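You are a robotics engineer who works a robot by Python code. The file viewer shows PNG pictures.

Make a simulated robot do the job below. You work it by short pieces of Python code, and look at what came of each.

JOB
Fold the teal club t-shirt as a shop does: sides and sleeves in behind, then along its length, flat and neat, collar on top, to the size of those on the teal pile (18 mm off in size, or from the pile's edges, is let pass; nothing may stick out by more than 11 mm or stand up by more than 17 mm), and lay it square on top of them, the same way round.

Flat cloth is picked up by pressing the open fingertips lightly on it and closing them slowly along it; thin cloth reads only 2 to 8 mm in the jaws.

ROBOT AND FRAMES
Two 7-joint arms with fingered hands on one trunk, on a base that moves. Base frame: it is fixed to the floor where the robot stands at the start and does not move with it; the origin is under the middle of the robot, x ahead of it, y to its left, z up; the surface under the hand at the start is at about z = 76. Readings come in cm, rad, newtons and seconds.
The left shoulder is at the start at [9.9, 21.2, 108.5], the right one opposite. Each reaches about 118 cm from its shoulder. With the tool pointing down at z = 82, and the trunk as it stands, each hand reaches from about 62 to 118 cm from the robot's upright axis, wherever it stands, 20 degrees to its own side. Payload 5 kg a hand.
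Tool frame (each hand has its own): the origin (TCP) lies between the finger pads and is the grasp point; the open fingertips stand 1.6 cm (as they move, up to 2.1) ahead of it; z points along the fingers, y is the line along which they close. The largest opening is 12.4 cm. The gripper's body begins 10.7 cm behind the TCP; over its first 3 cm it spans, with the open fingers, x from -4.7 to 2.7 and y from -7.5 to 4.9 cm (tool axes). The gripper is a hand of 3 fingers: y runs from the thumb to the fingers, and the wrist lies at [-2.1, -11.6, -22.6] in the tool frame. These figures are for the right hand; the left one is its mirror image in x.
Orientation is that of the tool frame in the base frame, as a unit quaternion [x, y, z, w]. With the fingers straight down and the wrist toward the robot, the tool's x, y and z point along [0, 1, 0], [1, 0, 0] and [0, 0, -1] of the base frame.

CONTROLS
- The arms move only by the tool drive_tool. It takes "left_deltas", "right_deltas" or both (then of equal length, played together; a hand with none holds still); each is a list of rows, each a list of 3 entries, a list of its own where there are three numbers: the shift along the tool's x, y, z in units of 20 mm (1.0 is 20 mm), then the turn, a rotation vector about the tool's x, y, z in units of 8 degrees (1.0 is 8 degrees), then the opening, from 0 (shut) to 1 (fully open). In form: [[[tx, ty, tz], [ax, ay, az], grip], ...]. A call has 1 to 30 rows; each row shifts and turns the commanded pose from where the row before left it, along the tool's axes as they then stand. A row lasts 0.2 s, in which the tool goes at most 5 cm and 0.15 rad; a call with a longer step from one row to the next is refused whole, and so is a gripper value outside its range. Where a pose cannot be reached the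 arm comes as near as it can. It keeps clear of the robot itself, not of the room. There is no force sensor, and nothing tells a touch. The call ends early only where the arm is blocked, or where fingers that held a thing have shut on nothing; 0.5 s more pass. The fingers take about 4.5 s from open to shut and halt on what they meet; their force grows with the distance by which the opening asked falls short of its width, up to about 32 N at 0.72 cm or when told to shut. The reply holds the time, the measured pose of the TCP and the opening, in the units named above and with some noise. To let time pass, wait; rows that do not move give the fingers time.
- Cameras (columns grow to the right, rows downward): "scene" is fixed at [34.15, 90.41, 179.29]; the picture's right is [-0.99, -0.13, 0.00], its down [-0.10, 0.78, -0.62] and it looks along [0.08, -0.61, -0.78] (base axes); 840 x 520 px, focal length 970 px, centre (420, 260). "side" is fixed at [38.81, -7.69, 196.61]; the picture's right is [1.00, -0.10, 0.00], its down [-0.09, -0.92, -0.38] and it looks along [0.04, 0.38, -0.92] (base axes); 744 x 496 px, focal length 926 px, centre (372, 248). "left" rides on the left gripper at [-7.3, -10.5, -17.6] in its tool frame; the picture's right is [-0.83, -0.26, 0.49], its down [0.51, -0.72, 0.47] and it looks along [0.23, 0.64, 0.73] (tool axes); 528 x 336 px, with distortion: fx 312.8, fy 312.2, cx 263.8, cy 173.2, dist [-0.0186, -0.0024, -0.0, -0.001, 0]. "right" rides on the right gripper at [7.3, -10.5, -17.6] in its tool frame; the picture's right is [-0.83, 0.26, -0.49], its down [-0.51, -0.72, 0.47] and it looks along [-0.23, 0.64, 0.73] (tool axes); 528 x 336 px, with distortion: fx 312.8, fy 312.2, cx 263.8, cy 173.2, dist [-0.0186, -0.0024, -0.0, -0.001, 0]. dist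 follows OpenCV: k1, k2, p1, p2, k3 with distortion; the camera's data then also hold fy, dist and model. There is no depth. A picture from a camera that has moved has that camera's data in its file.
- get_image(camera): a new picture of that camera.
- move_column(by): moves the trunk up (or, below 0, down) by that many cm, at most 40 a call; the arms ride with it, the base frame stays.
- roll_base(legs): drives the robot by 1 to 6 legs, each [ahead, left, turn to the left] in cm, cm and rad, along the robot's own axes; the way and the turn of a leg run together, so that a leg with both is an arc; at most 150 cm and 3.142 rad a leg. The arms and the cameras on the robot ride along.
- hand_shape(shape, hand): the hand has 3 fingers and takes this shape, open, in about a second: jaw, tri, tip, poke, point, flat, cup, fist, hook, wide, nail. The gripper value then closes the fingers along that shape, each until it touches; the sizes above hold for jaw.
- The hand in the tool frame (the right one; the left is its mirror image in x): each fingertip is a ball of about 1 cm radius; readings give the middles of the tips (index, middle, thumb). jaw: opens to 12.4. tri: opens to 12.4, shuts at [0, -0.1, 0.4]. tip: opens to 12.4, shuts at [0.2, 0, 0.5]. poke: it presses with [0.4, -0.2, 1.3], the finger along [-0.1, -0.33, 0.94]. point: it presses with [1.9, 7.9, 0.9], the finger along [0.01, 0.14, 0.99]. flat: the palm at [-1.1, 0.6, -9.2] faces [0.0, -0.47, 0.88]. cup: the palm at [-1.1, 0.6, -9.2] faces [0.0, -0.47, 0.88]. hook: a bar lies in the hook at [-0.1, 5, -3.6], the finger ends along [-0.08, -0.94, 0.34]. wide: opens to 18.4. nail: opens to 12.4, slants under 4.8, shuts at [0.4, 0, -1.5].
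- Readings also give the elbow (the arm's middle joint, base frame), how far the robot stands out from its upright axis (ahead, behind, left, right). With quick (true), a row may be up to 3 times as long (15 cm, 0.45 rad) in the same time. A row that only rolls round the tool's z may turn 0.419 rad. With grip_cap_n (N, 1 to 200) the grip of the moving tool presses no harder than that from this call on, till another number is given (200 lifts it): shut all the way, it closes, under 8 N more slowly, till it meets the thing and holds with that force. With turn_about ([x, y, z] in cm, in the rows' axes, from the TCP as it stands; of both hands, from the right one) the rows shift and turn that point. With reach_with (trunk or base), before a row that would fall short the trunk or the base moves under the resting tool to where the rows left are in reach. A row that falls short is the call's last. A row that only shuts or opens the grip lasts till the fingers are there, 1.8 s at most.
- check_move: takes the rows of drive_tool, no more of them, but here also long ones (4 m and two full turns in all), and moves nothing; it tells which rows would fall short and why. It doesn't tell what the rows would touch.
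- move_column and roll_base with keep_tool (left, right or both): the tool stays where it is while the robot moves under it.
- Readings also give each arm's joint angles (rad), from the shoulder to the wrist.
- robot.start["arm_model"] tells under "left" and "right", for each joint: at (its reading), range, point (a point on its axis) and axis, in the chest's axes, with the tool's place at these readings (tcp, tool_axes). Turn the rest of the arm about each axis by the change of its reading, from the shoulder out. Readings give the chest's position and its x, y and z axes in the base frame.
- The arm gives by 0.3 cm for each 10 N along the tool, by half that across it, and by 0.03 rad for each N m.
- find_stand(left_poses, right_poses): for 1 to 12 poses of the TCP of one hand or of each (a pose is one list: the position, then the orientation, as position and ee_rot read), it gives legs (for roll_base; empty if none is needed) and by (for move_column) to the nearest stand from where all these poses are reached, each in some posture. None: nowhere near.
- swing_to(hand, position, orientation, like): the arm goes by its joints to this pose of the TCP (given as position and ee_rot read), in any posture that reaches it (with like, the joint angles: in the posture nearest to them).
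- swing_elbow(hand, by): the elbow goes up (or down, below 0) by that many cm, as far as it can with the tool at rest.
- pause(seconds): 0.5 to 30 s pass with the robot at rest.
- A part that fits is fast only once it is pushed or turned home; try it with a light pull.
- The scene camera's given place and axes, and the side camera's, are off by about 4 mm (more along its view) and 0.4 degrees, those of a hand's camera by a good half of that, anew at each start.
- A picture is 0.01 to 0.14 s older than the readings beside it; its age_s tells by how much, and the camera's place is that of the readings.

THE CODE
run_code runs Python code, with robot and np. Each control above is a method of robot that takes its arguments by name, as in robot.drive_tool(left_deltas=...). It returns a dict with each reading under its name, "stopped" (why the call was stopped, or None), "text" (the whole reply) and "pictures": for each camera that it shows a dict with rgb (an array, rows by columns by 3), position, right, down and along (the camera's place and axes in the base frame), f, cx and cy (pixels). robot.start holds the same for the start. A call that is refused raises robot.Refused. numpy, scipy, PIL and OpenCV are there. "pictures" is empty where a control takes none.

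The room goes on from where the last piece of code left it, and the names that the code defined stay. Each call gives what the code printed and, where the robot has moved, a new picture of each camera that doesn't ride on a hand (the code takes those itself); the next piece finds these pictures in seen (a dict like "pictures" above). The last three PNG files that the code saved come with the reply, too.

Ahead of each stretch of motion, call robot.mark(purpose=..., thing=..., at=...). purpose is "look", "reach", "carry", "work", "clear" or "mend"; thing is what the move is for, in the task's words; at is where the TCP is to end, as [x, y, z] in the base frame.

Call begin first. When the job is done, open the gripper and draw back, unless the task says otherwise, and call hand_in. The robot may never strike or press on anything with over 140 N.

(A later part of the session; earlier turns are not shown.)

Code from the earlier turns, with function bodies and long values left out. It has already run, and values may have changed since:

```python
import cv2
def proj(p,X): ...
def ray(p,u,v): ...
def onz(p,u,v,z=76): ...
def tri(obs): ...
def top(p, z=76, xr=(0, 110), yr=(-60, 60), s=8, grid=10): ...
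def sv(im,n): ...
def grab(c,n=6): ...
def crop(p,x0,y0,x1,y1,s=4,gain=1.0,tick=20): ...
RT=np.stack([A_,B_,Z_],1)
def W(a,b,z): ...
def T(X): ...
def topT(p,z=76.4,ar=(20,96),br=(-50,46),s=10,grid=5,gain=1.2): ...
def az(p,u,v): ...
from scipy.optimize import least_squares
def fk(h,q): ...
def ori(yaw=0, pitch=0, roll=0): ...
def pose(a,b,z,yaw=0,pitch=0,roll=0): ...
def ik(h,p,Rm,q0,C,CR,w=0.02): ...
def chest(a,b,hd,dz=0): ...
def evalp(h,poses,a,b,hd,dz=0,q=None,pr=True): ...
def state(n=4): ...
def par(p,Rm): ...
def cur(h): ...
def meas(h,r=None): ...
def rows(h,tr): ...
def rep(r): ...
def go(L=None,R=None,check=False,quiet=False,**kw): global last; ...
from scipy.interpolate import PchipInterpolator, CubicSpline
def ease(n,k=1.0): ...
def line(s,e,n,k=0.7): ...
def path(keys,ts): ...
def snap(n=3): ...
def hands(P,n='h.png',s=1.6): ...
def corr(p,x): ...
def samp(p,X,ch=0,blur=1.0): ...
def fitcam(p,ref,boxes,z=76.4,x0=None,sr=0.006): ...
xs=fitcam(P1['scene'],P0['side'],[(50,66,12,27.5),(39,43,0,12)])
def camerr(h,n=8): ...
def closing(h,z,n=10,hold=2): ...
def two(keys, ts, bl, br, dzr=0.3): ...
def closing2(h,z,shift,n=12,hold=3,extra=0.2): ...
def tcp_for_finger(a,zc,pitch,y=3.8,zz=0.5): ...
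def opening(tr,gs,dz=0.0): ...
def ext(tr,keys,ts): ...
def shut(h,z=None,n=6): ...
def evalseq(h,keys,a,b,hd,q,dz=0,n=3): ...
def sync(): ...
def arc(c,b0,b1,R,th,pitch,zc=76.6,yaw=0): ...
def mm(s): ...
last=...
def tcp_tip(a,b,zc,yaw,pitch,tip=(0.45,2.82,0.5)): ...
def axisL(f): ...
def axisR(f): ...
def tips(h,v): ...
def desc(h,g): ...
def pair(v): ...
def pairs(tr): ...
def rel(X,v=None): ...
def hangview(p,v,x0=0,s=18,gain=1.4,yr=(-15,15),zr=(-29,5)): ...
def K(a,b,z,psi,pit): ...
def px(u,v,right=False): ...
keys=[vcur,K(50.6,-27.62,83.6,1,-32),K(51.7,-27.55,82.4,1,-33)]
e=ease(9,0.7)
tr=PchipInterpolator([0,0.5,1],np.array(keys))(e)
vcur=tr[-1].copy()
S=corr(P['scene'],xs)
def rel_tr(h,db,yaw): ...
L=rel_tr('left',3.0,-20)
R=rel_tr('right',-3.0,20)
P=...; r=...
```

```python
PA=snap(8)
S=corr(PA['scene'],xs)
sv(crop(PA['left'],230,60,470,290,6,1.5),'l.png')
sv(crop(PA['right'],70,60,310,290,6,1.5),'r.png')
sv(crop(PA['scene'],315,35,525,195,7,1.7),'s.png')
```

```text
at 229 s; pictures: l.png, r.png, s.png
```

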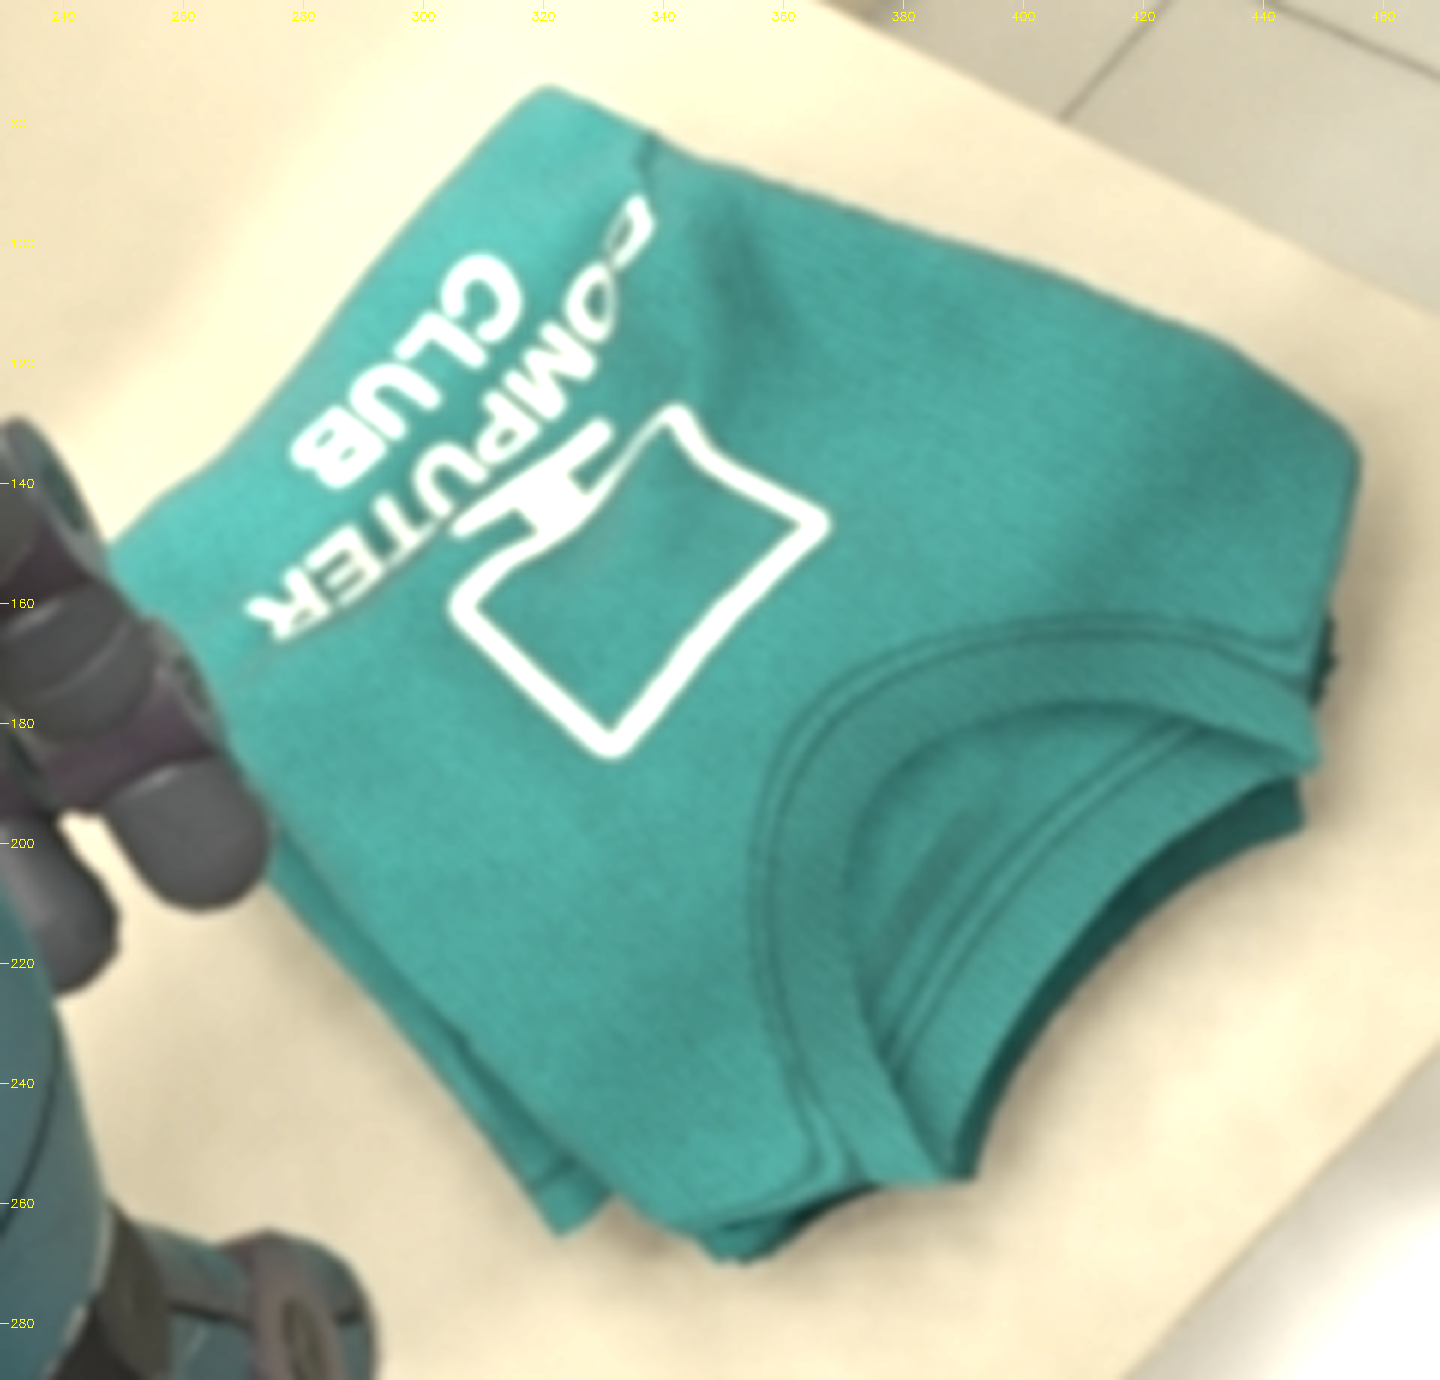

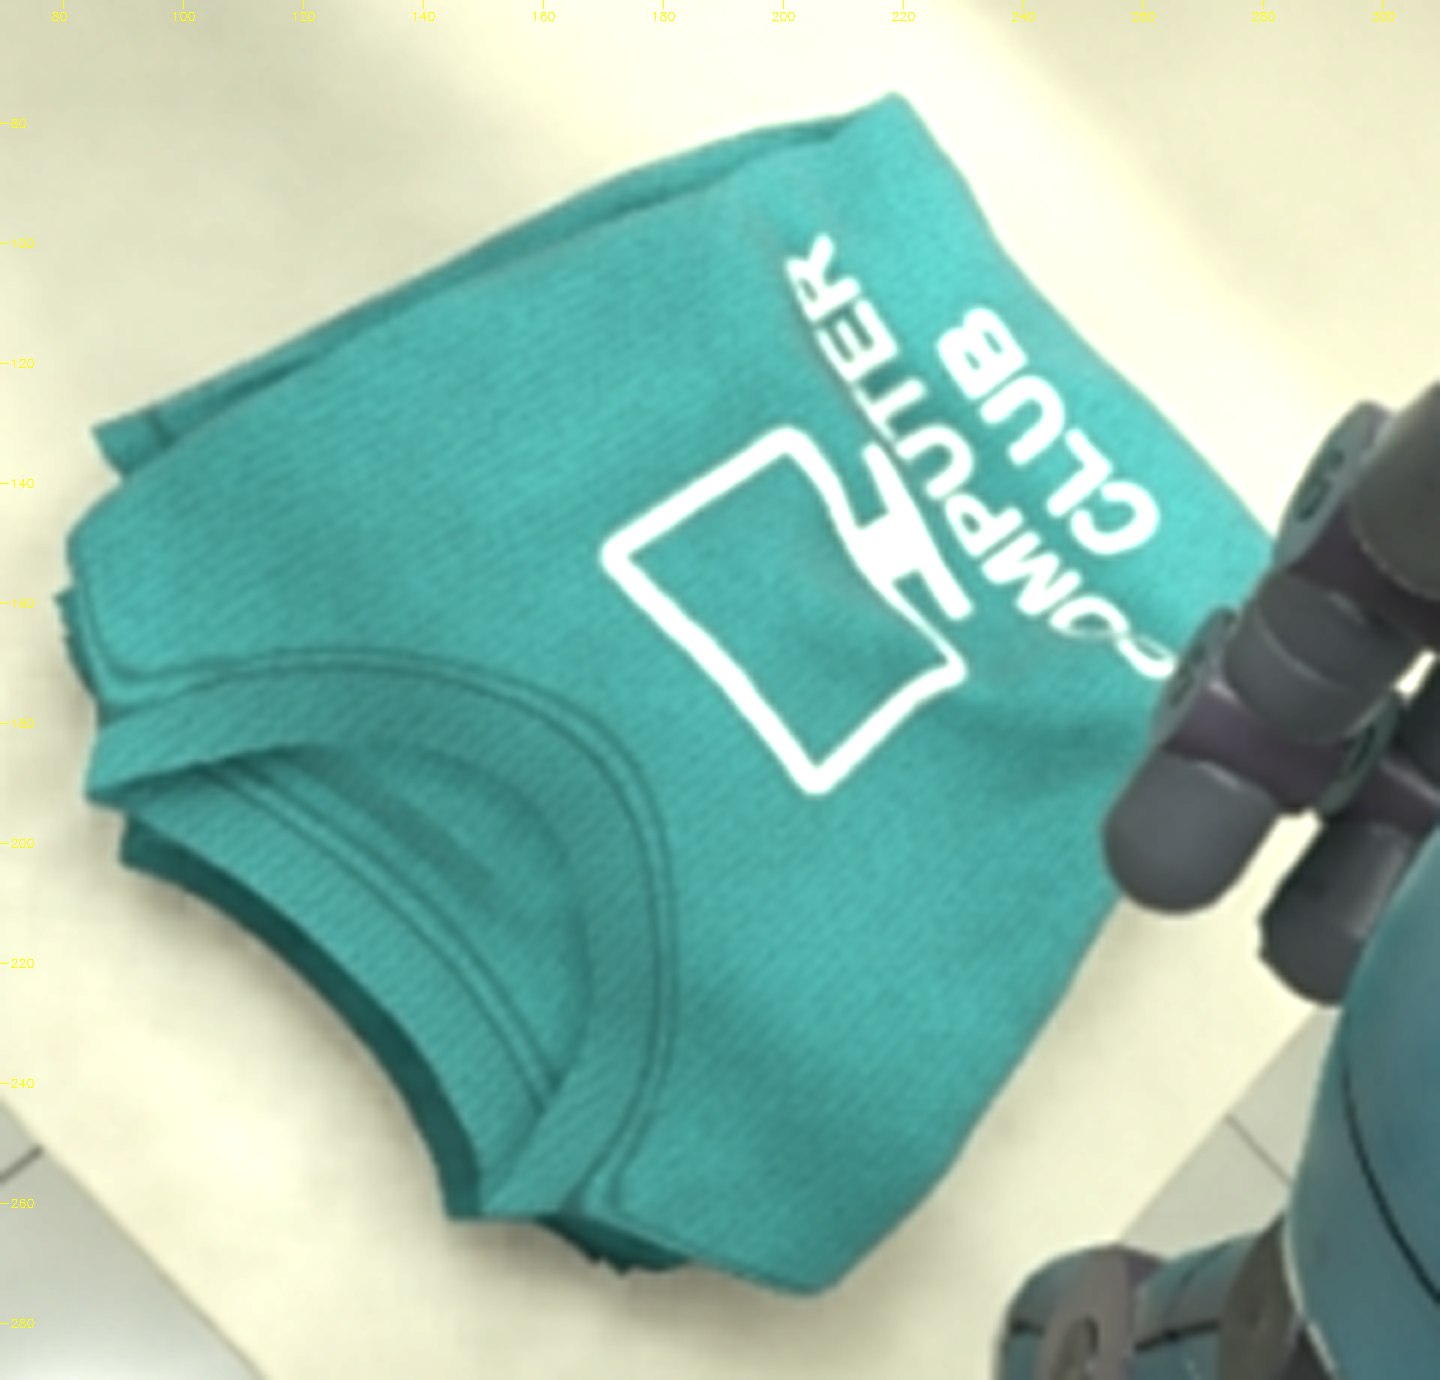

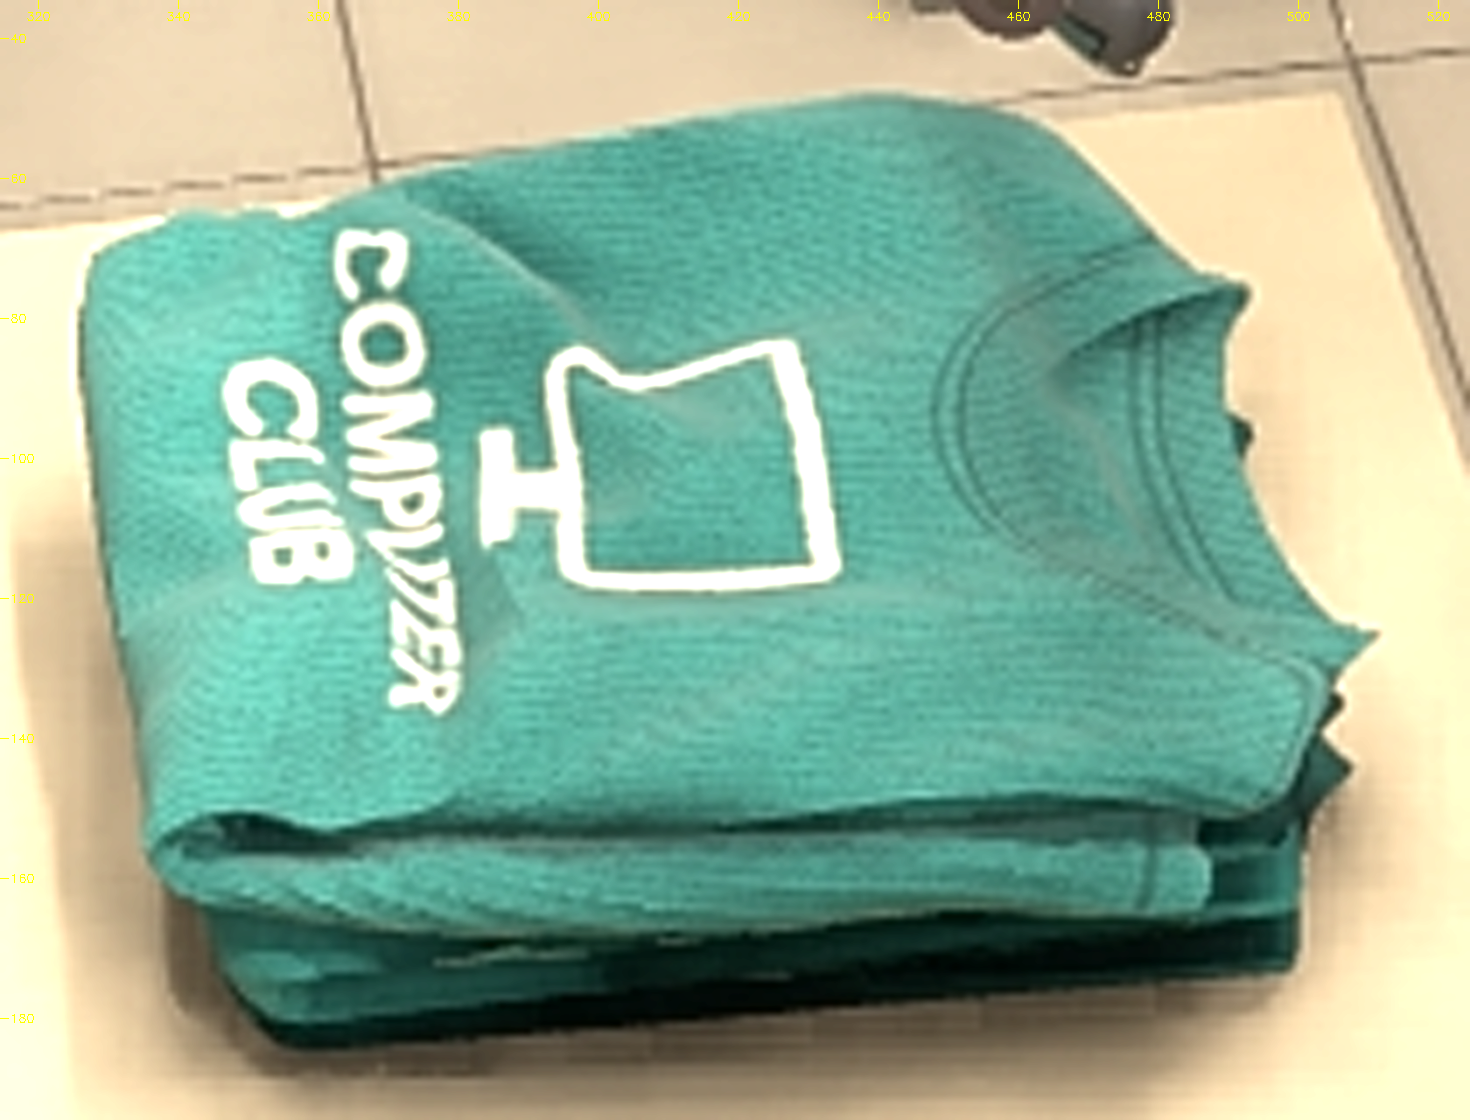

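```python
cl=lambda x,y:(230+x/6-.5,60+y/6-.5); cr=lambda x,y:(70+x/6-.5,60+y/6-.5); cs=lambda x,y:(315+x/7-.5,35+y/7-.5)
F={'monNL':((611,746),(612,555),(829,571)),'monNR':((819,524),(816,783),(784,350)),'monFL':((459,606),(787,438),(575,577)),'monFR':((676,414),(957,671),(568,357)),
'colL':((974,1180),(86,797),(1378,634)),'colR':((1320,763),(483,1208),(1248,289)),'hemL':((560,1236),(92,430),(1212,880)),
'stL':((459,526),(872,455),(495,538)),'stR':((603,431),(962,608),(497,435)),'B':((335,483),(946,345),(335,578)),'R':((280,633),(795,267),(440,708))}
X2={'farL':(None,(893,95),(150,850)),'farR':((548,87),None,(95,265)),'shR':((1358,450),(820,1294),(1040,125)),'shL':((680,1232),(70,535),(1250,812)),
'pileTipR':((1305,825),(447,1216),None),'C':((640,203),(1170,665),(372,238)),'neck':((835,695),(615,735),(935,415)),'CLUB_C':((485,262),(1150,525),(262,365))}
def obs(f,cams): return [(c,*k(*p)) for c,k,p in zip(cams,(cl,cr,cs),f) if p]
def cams_(x): return corr(PA['left'],np.r_[x[0:3],x[3:6]]),corr(PA['right'],np.r_[x[6:9],x[9:12]]),S
def res(x):
    cams=cams_(x); out=[]
    for f in F.values():
        o=obs(f,cams); X,_=tri(o)
        for c,u,v in o: out+=list((proj(c,X)-[u,v])/0.5)
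    return np.r_[out,x[[0,1,2,6,7,8]]/0.4,x[[3,4,5,9,10,11]]/0.006]
sol=least_squares(res,np.zeros(12)); xc=sol.x; print(xc.round(4)); cams=cams_(xc)
for n,f in {**F,**X2}.items():
    X,e=tri(obs(f,cams)); print(n,T(X).round(2),np.abs(e).max())
sv(np.hstack([topT(c,81.3,(24,60),(-45,-10),22,5,1.3) for c in cams[:2]]),'t.png')
```

```text
[-0.0417 -0.04    0.2781 -0.006  -0.0048  0.0018 -0.2045 -0.0325  0.0004  0.0056  0.0013 -0.003 ]
monNL [ 40.22 -24.87  81.89] 0.4
monNR [ 40.08 -31.74  81.91] 0.7
monFL [ 45.41 -25.12  82.22] 0.5
monFR [ 44.61 -31.94  82.1 ] 0.4
colL [ 28.85 -22.63  80.53] 1.7
colR [ 29.26 -33.94  80.13] 0.4
hemL [ 33.89 -16.02  80.7 ] 1.2
stL [ 46.89 -26.64  82.14] 0.5
stR [ 46.32 -30.82  81.15] 0.5
B [ 50.33 -25.57  82.49] 0.3
R [ 48.7  -21.78  82.23] 0.2
farL [ 54.9  -19.21  81.71] 0.4
farR [ 54.25 -37.46  81.29] 0.2
shR [ 32.88 -40.12  80.1 ] 1.7
shL [ 32.33 -17.84  80.5 ] 2.2
pileTipR [ 29.07 -33.65  76.13] 0.2
C [ 48.46 -35.29  83.24] 0.9
neck [ 37.17 -28.48  82.56] 2.3
CLUB_C [ 51.19 -32.29  82.61] 0.6
at 229 s; pictures: t.png
```

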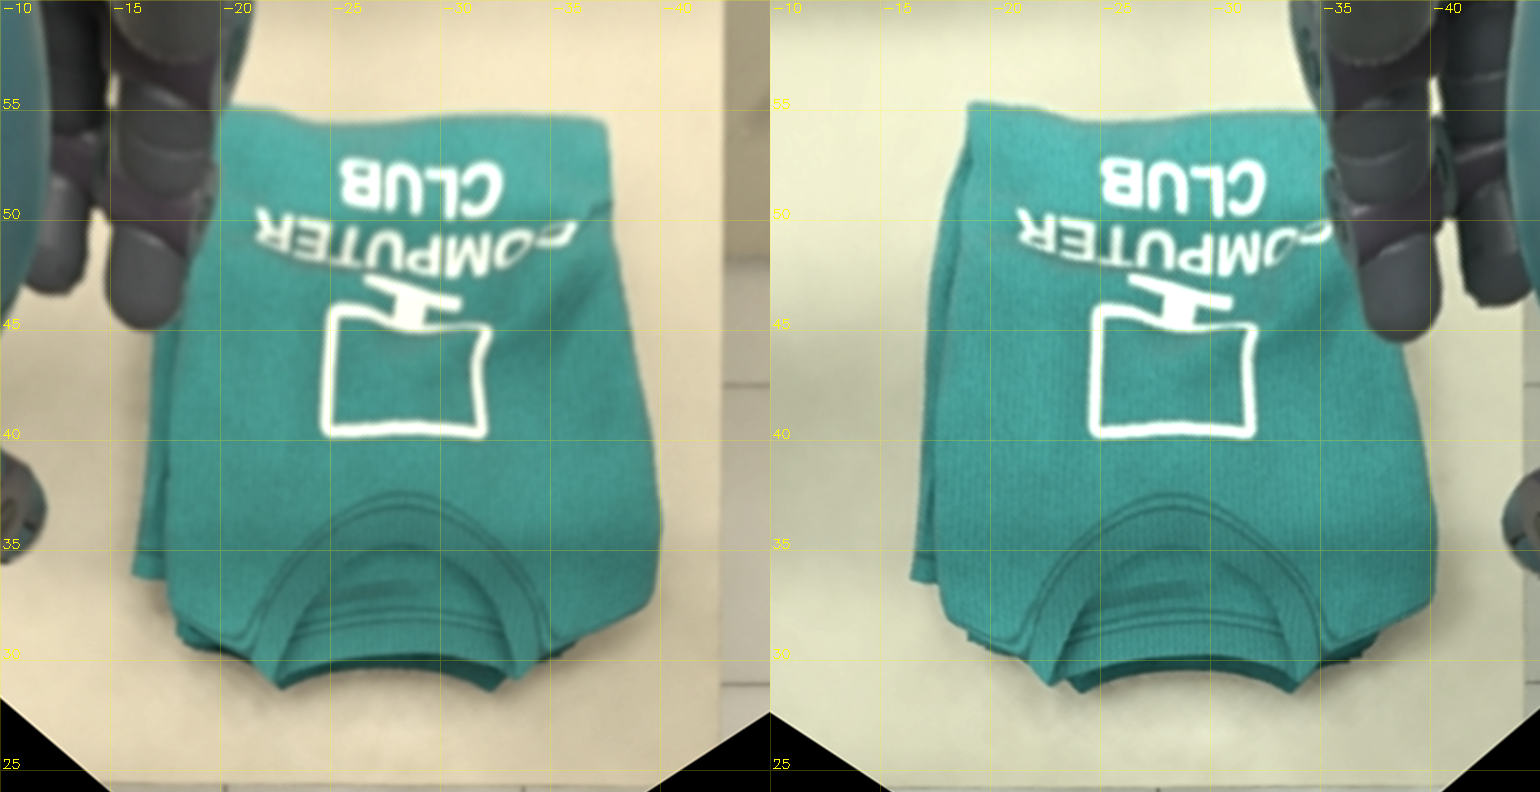

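```python
def heightmap(cams,ar=(27,57),br=(-42,-14),s=8,zs=np.arange(78.5,85.5,0.15),win=1.1):
    sc=[]
    for z in zs:
        ims=[]
        for c in cams:
            g=topT(c,z,ar,br,s,0,1.0).astype(np.float32); g=np.log(g.mean(2)+8)
            g=cv2.GaussianBlur(g,(0,0),0.12*s); g=g-cv2.GaussianBlur(g,(0,0),0.9*s); ims.append(g)
        B=lambda x:cv2.GaussianBlur(x,(0,0),win*s)
        t=0
        for i in range(len(ims)):
            for j in range(i):
                t=t+B(ims[i]*ims[j])/np.sqrt(B(ims[i]**2)*B(ims[j]**2)+1e-9)
        sc.append(t)
    sc=np.array(sc); return zs[sc.argmax(0)],sc.max(0)/(len(cams)*(len(cams)-1)/2)
H,Cf=heightmap(cams)
print('     '+' '.join('%5d'%b for b in range(-17,-41,-2)))
for a in range(55,28,-1):
    print('%4d '%a+' '.join(('%5.1f'%H[int((57-a)*8),int((-14-b)*8)] if Cf[int((57-a)*8),int((-14-b)*8)]>0.5 else '    .') for b in range(-17,-41,-2)))
def atb(c,uv,b):
    o,d=ray(c,*uv); o=T(o); d=RT.T@d; return np.round(o+d*(b-o[1])/d[1],1)
for uv,b in(((342,64.5),-37),((368,61),-37),((400,54),-38),((440,48),-39),((458,51),-39.5)): print(uv,atb(S,uv,b))
# pile outline from its silhouette
for uv in((340,85),(370,81),(400,74),(430,70),(460,68),(472,71)): print('pile R',[T(onz(S,*uv,z)).round(1) for z in(78,78.5,79)])
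for uv in((356,184),(430,178),(499,173)): print('pile L bottom',T(onz(S,*uv,76.2)).round(1))
for uv in((356,180),(430,171.5),(499,165)): print('pile L mid',[T(onz(S,*uv,z)).round(1) for z in(77.3,77.8)])
for uv in((354,174),(430,165),(495,156)): print('pile L top',[T(onz(S,*uv,z)).round(1) for z in(78,78.5,79)])
```

```text
-17   -19   -21   -23   -25   -27   -29   -31   -33   -35   -37   -39
  55     .     .     .     .  80.0  80.0  80.8  81.1  81.2     .     .     .
  54     .     .     .     .     .     .     .  81.2     .     .     .     .
  53     .     .     .     .  82.7  82.4  82.0  82.1  82.1     .     .     .
  52     .  81.8     .     .  82.7  82.4  82.0  82.0  82.3     .     .     .
  51     .     .     .  82.6  82.7  82.4  82.0  82.0  82.3     .     .     .
  50     .     .  82.4  82.4  82.6  82.1  82.0  81.7  82.1     .     .     .
  49     .     .  82.4  82.4  82.3  82.1  81.1  81.1  81.7  83.2     .     .
  48     .  82.1  82.4  82.3  81.5  81.2  81.1  81.1  81.5  83.2     .     .
  47     .  82.1  82.3  81.7  82.1  82.0  81.2  81.1  81.4  83.2     .     .
  46     .  82.1  82.3  82.1  82.1  82.0  81.4  81.2  81.8  83.2     .     .
  45     .  82.1  82.1  82.1  82.1  82.0  81.5  81.5  82.0  82.9     .     .
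  44     .  82.0     .  82.0  82.0  82.0  81.5  81.5  82.0  82.7     .     .
  43  82.0  82.0  82.0  82.0  82.0  82.0  81.7  81.5  81.5  82.4     .  82.1
  42  82.0  82.0  82.0  82.0  82.0  82.0  82.3  81.7  81.7  81.7  82.1  82.0
  41  82.0  82.0  82.0  82.0  82.0  82.1  82.4  82.0  81.8  81.8  82.0  82.0
  40  82.0  82.0  82.0  82.0  82.0  82.3  82.4  82.1  82.0  81.8  81.8  81.8
  39  81.8  81.8  82.0  82.0  82.0  82.3  82.4  82.1  82.0  81.8  81.8  81.7
  38  81.8  81.8  82.0  82.0  82.0  82.3  82.4  82.1  82.0  82.0  81.7  81.5
  37  81.8  81.8  82.0  82.1  81.8  82.0  82.3  82.1  82.0  82.3  81.5  81.4
  36  81.7  81.8  82.0  82.0  81.8  81.8  82.0  82.0  81.8  82.3  81.4  81.1
  35  78.5  81.7     .  81.8  81.7  81.7  81.2  80.9  80.9  82.6  81.4  80.9
  34     .     .     .     .     .  81.5     .  80.5  80.5     .     .  80.2
  33     .  79.7  79.9  79.9     .     .     .     .  80.5     .     .  80.0
  32     .  79.6  79.7     .     .     .     .  78.5     .     .     .  80.0
  31  79.6  79.4  79.7     .  78.7  78.5  78.5  78.5     .     .     .     .
  30  79.4  79.3  79.9     .  78.8  78.5  78.5  78.5     .     .     .  78.8
  29  79.3  79.1  80.2     .  79.0  78.5  78.5  78.5     .     .     .  78.7
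(342, 64.5) [ 52.  -37.   82.9]
(368, 61) [ 48.1 -37.   83. ]
(400, 54) [ 43.1 -38.   82.9]
(440, 48) [ 36.7 -39.   82.4]
(458, 51) [ 33.7 -39.5  81. ]
pile R [array([ 52.6, -38. ,  78. ]), array([ 52.6, -37.4,  78.5]), array([ 52.6, -36.9,  79. ])]
pile R [array([ 47.8, -38.2,  78. ]), array([ 47.9, -37.6,  78.5]), array([ 47.9, -37.1,  79. ])]
pile R [array([ 43. , -39.1,  78. ]), array([ 43. , -38.5,  78.5]), array([ 43.1, -37.9,  79. ])]
pile R [array([ 38.2, -39.2,  78. ]), array([ 38.3, -38.7,  78.5]), array([ 38.4, -38.1,  79. ])]
pile R [array([ 33.4, -39. ,  78. ]), array([ 33.5, -38.4,  78.5]), array([ 33.7, -37.8,  79. ])]
pile R [array([ 31.7, -38. ,  78. ]), array([ 31.8, -37.4,  78.5]), array([ 31.9, -36.8,  79. ])]
pile L bottom [ 52.5 -18.6  76.2]
pile L bottom [ 41.7 -18.   76.2]
pile L bottom [ 31.6 -17.4  76.2]
pile L mid [array([ 52.4, -18.3,  77.3]), array([ 52.5, -17.9,  77.8])]
pile L mid [array([ 41.7, -18.3,  77.3]), array([ 41.7, -17.8,  77.8])]
pile L mid [array([ 31.5, -18. ,  77.3]), array([ 31.7, -17.5,  77.8])]
pile L top [array([ 52.6, -18.9,  78. ]), array([ 52.7, -18.4,  78.5]), array([ 52.7, -18. ,  79. ])]
pile L top [array([ 41.6, -18.9,  78. ]), array([ 41.6, -18.5,  78.5]), array([ 41.7, -18. ,  79. ])]
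pile L top [array([ 31.9, -19.2,  78. ]), array([ 32. , -18.7,  78.5]), array([ 32.2, -18.3,  79. ])]
at 229 s; pictures: none, as the robot has not moved
```

```python
G=0.55
l0=np.array([39,-13.7,81.1,0,0,-3,G]); r0=np.array([39,-42.7,81.3,0,0,3,G])
l1=l0.copy(); l1[1]=-17.8; r1=r0.copy(); r1[1]=-38.6
def side_in(h,p0,p1):
    m=p0.copy(); m[2]+=5; m[0]-=0.8
    return path([cur(h),m,p0+[0,0,0.3,0,0,0,0],p1],[0,10,15,27])
L=side_in('left',l0,l1); R=side_in('right',r0,r1)
L[15:,2]=l0[2]; R[15:,2]=r0[2]
r=go(L,R,check=True)
print(np.round(tips('left',l1),1),np.round(tips('right',r1),1))
```

```text
every row is in reach
left fingertips at the last pose, as now bent (base frame): [[45.7, -5.6, 80.5], [45.0, -3.3, 80.4], [39.4, -6.6, 80.7]]
right fingertips at the last pose, as now bent (base frame): [[51.1, -24.0, 80.9], [51.8, -26.4, 80.7], [45.2, -26.8, 81.0]]
[[ 43.4 -18.7  80.6]
 [ 43.4 -16.2  80.5]
 [ 34.6 -17.8  80.6]] [[ 43.4 -37.7  80.8]
 [ 43.4 -40.2  80.7]
 [ 34.6 -38.6  80.8]]
at 229 s; pictures: scene, side
```

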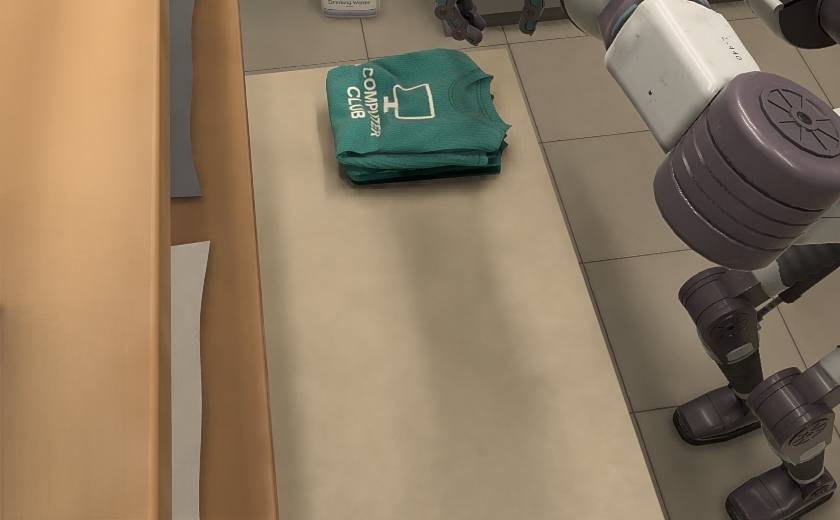

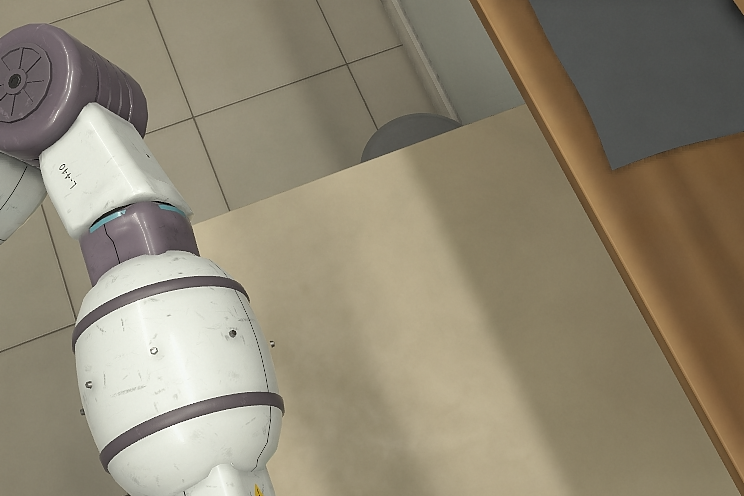

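```python
def side_in(h,p0,p1):
    m=p0.copy(); m[2]+=5; m[0]-=0.8; m[1]+=np.sign(p0[1]-p1[1])*0.3
    return path([cur(h),m,p0+[0,0,0.15,0,0,0,0],p0*0.75+p1*0.25,p1],[0,10,15,19,29])
L=side_in('left',l0,l1); R=side_in('right',r0,r1)
robot.mark(purpose='work',thing='teal club t-shirt, pat its sides in square with the pile',at=list(W(*l1[:3])))
r=go(L,R)
P=snap(4); hands(P)
sv(crop(P['scene'],310,30,550,200,6,1.7),'s.png')
sv(np.hstack([topT(P[c],81.3,(24,60),(-45,-10),22,5,1.3) for c in('left','right')]),'t.png')
```

```text
t 235.3 stopped None
Traceback (most recent call last):
  File "code93", line 7, in <module>
    r=go(L,R)
  File "code9", line 35, in go
    if not quiet: rep(r)
                  ~~~^^^
  File "code9", line 25, in rep
    print(h,'cmd',cur(h).round(2),'\n   meas',meas(h,r).round(2),'w',r[h+'_gripper_width'],'tips',r[h+'_fingertips'],'\n   q',r[h+'_joint angles'],'elb',T(r[h+'_elbow']).round(0))
                  ~~~^^^
  File "code9", line 11, in cur
    def cur(h): return np.r_[par(CMD[h][0],CMD[h][1]),CMD[h][2]]
                                 ~~~^^^
TypeError: unhashable type: 'numpy.ndarray'
at 235 s; pictures: scene, side
```

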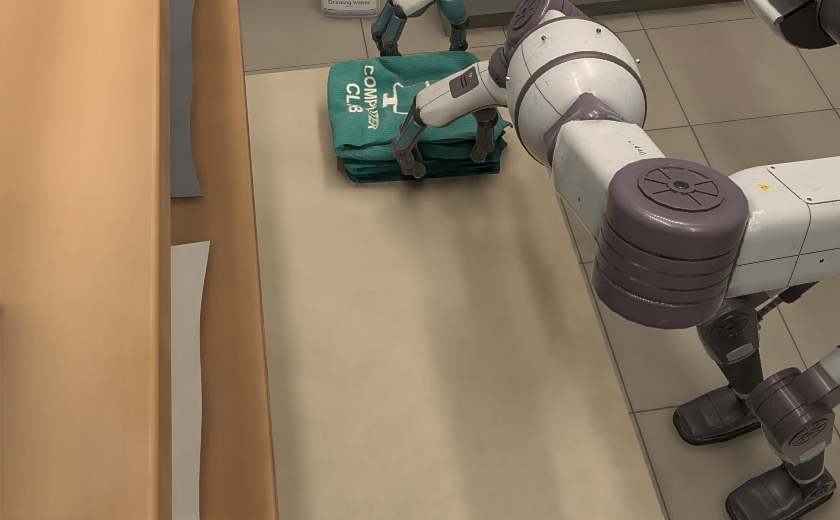

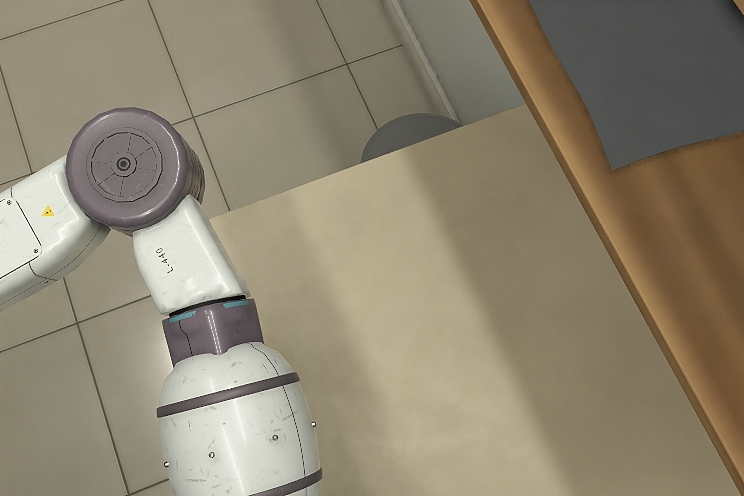

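```python
H=('left','right'); r=last; rep(r)
P=snap(4); hands(P)
sv(crop(P['scene'],310,30,550,200,6,1.7),'s.png')
sv(np.hstack([topT(P[c],81.3,(24,60),(-45,-10),22,5,1.3) for c in('left','right')]),'t.png')
```

```text
t 235.3 stopped None
left cmd [ 39.   -17.8   81.1   -0.    -0.    -3.     0.55] 
   meas [ 39.1  -17.35  81.1    0.55   0.21  -2.41] w 6.81 tips [[-0.81, 4.43, 0.49], [1.62, 4.3, 0.54], [0.21, -4.41, 0.51]] 
   q [2.358, 0.024, -1.803, 1.962, 0.974, -1.412, 1.874] elb [ 30.  28. 115.]
right cmd [ 39.   -38.6   81.3   -0.    -0.     3.     0.55] 
   meas [ 38.91 -38.55  81.6   -0.03   0.01   2.86] w 6.85 tips [[0.74, 4.46, 0.44], [-1.63, 4.28, 0.48], [-0.17, -4.5, 0.42]] 
   q [2.388, 1.841, -1.845, 2.354, 1.025, -1.045, 0.874] elb [ -8. -69. 106.]
at 237 s; pictures: h.png, s.png, t.png
```

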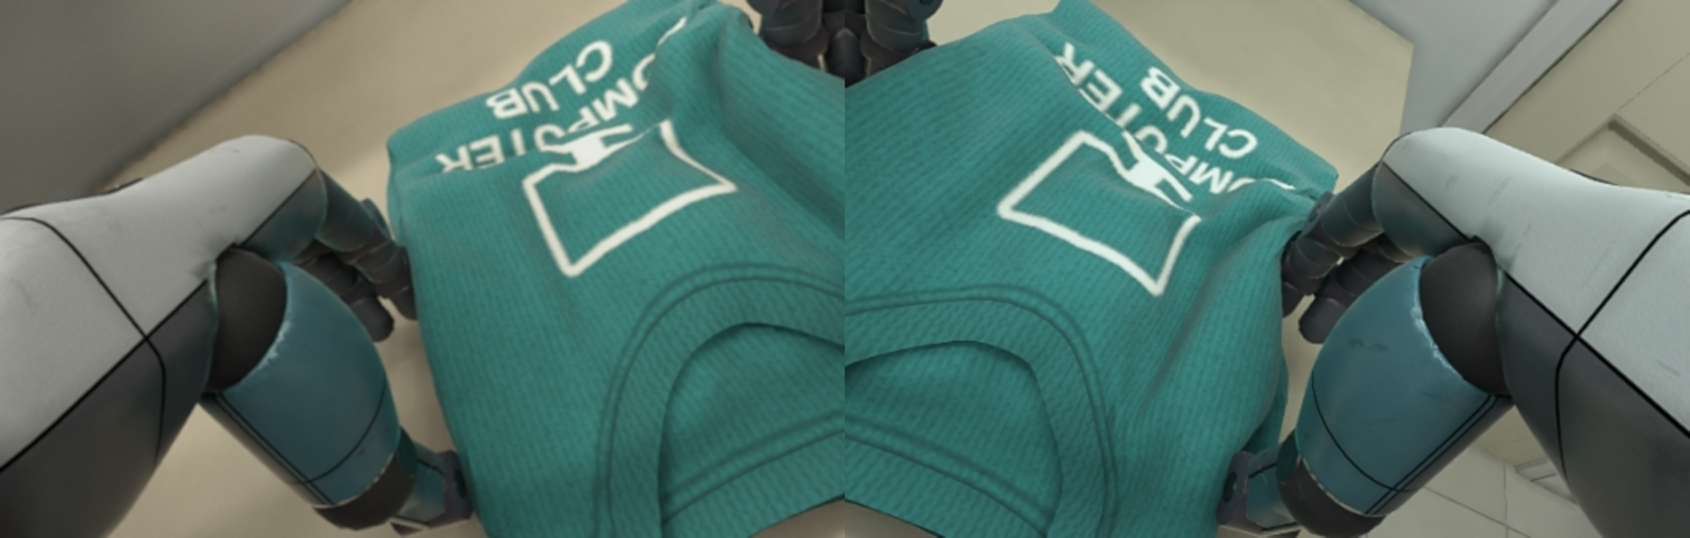

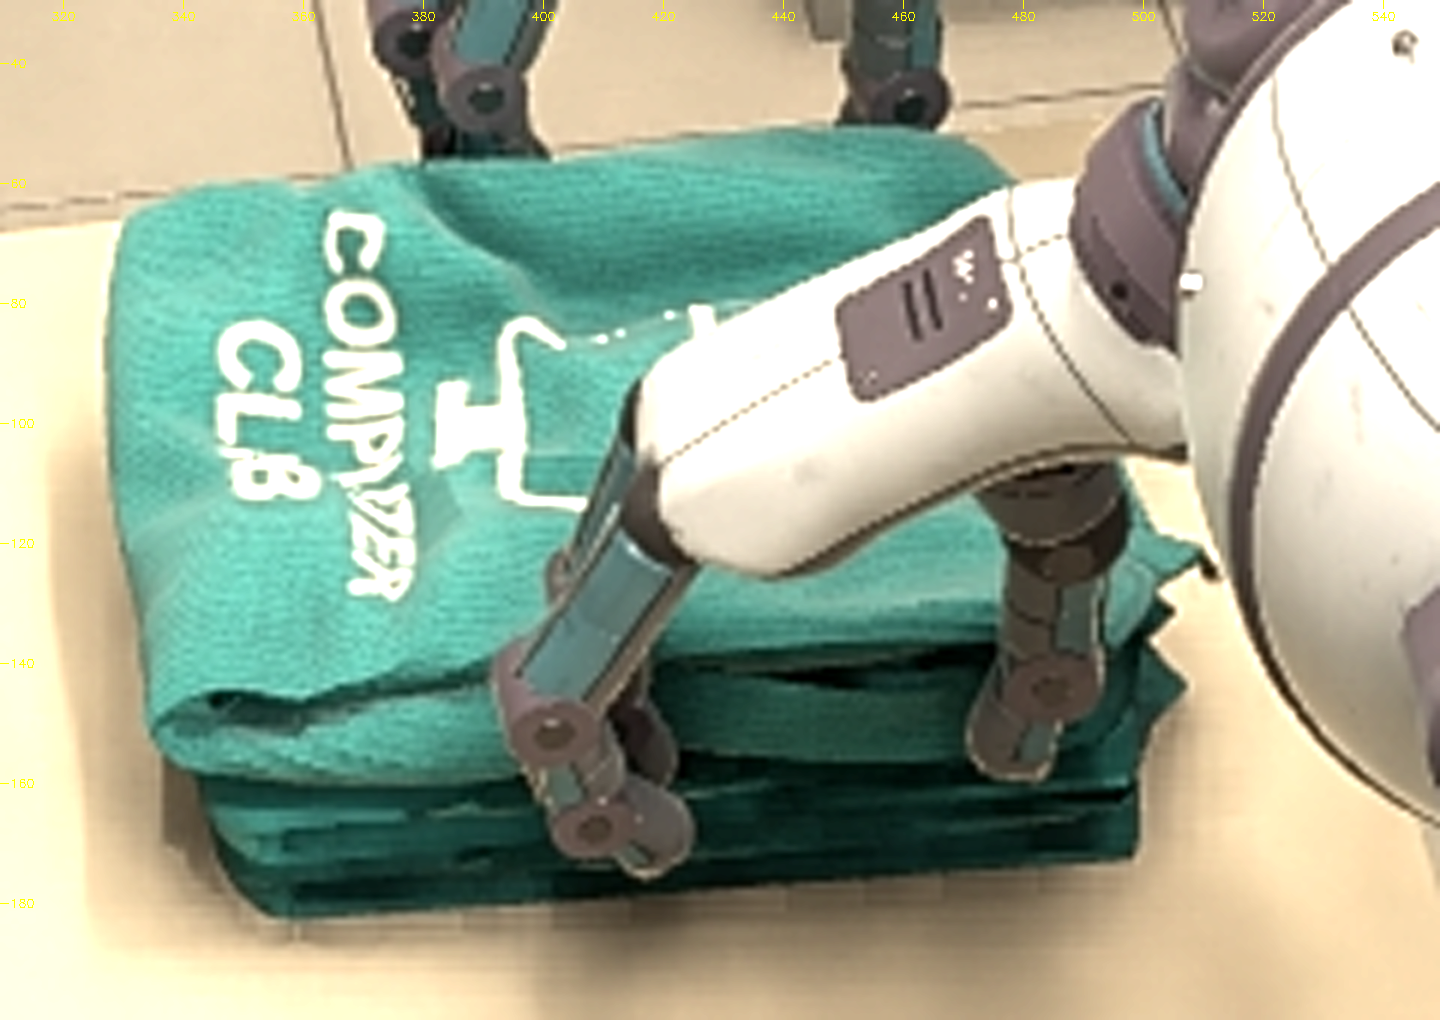

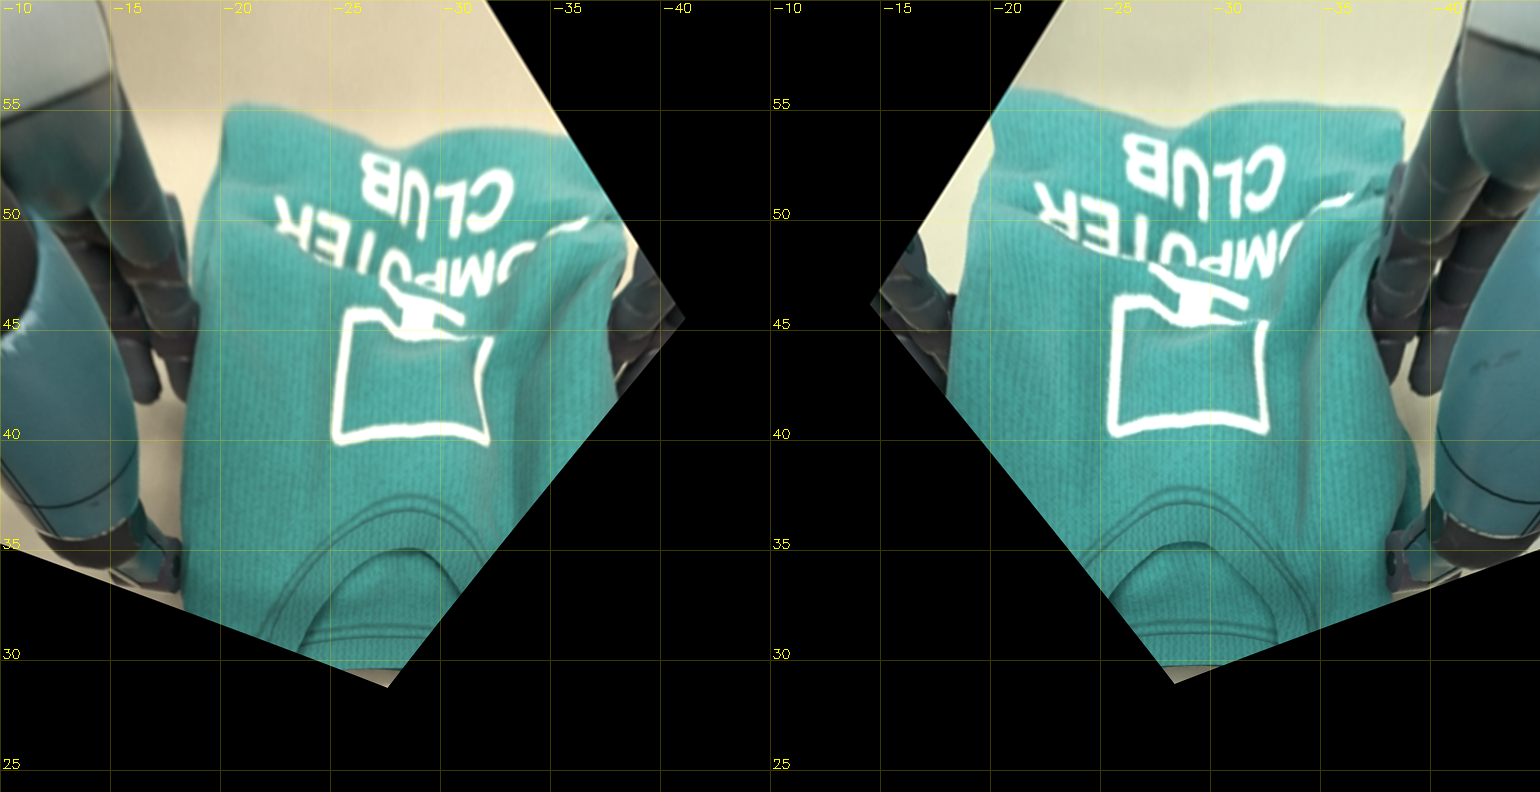

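```python
def side_out(h,sg):
    s=cur(h)
    return path([s,s+[0,sg*2.0,0.5,0,0,0,0],s+[-1,sg*3.6,5,0,-4,0,0],np.array([35.5,s[1]+sg*2.5,96,-sg*14,-10,0,0.55])],[0,6,10,18])
L=side_out('left',1); R=side_out('right',-1)
r=go(L,R,check=True)
if 'every row is in reach' in r['text']:
    robot.mark(purpose='clear',thing='teal club t-shirt, hands off its sides',at=list(W(*L[-1,:3])))
    r=go(L,R)
    P=snap(6); hands(P)
    sv(crop(P['scene'],310,30,550,200,6,1.7),'s.png')
    sv(np.hstack([topT(P[c],81.3,(24,60),(-45,-10),22,5,1.3) for c in('left','right')]),'t.png')
```

```text
every row is in reach
left fingertips at the last pose, as now bent (base frame): [[42.6, -5.0, 94.5], [42.5, -2.6, 94.7], [34.0, -4.7, 96.3]]
right fingertips at the last pose, as now bent (base frame): [[49.0, -26.3, 94.8], [50.1, -28.4, 94.8], [41.9, -31.2, 96.5]]
t 241.3 stopped None
left cmd [ 35.5  -15.3   96.   -14.   -10.     0.     0.55] 
   meas [ 35.53 -15.23  95.92 -14.09 -10.23   0.07] w 6.77 tips [[-0.85, 4.39, 0.53], [1.62, 4.3, 0.54], [-0.09, -4.47, 0.32]] 
   q [2.517, 0.131, -1.585, 1.955, 1.403, -1.396, 1.417] elb [ 27.  33. 123.]
right cmd [ 35.5  -41.1   96.    14.   -10.     0.     0.55] 
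   meas [ 35.45 -41.04  96.02  14.27  -9.97   0.15] w 6.73 tips [[0.74, 4.46, 0.44], [-1.63, 4.28, 0.48], [-0.06, -4.42, 0.27]] 
   q [2.534, 1.805, -1.546, 2.251, 1.545, -1.454, 0.41] elb [ -6. -68. 106.]
at 241 s; pictures: scene, side, h.png, s.png, t.png
```

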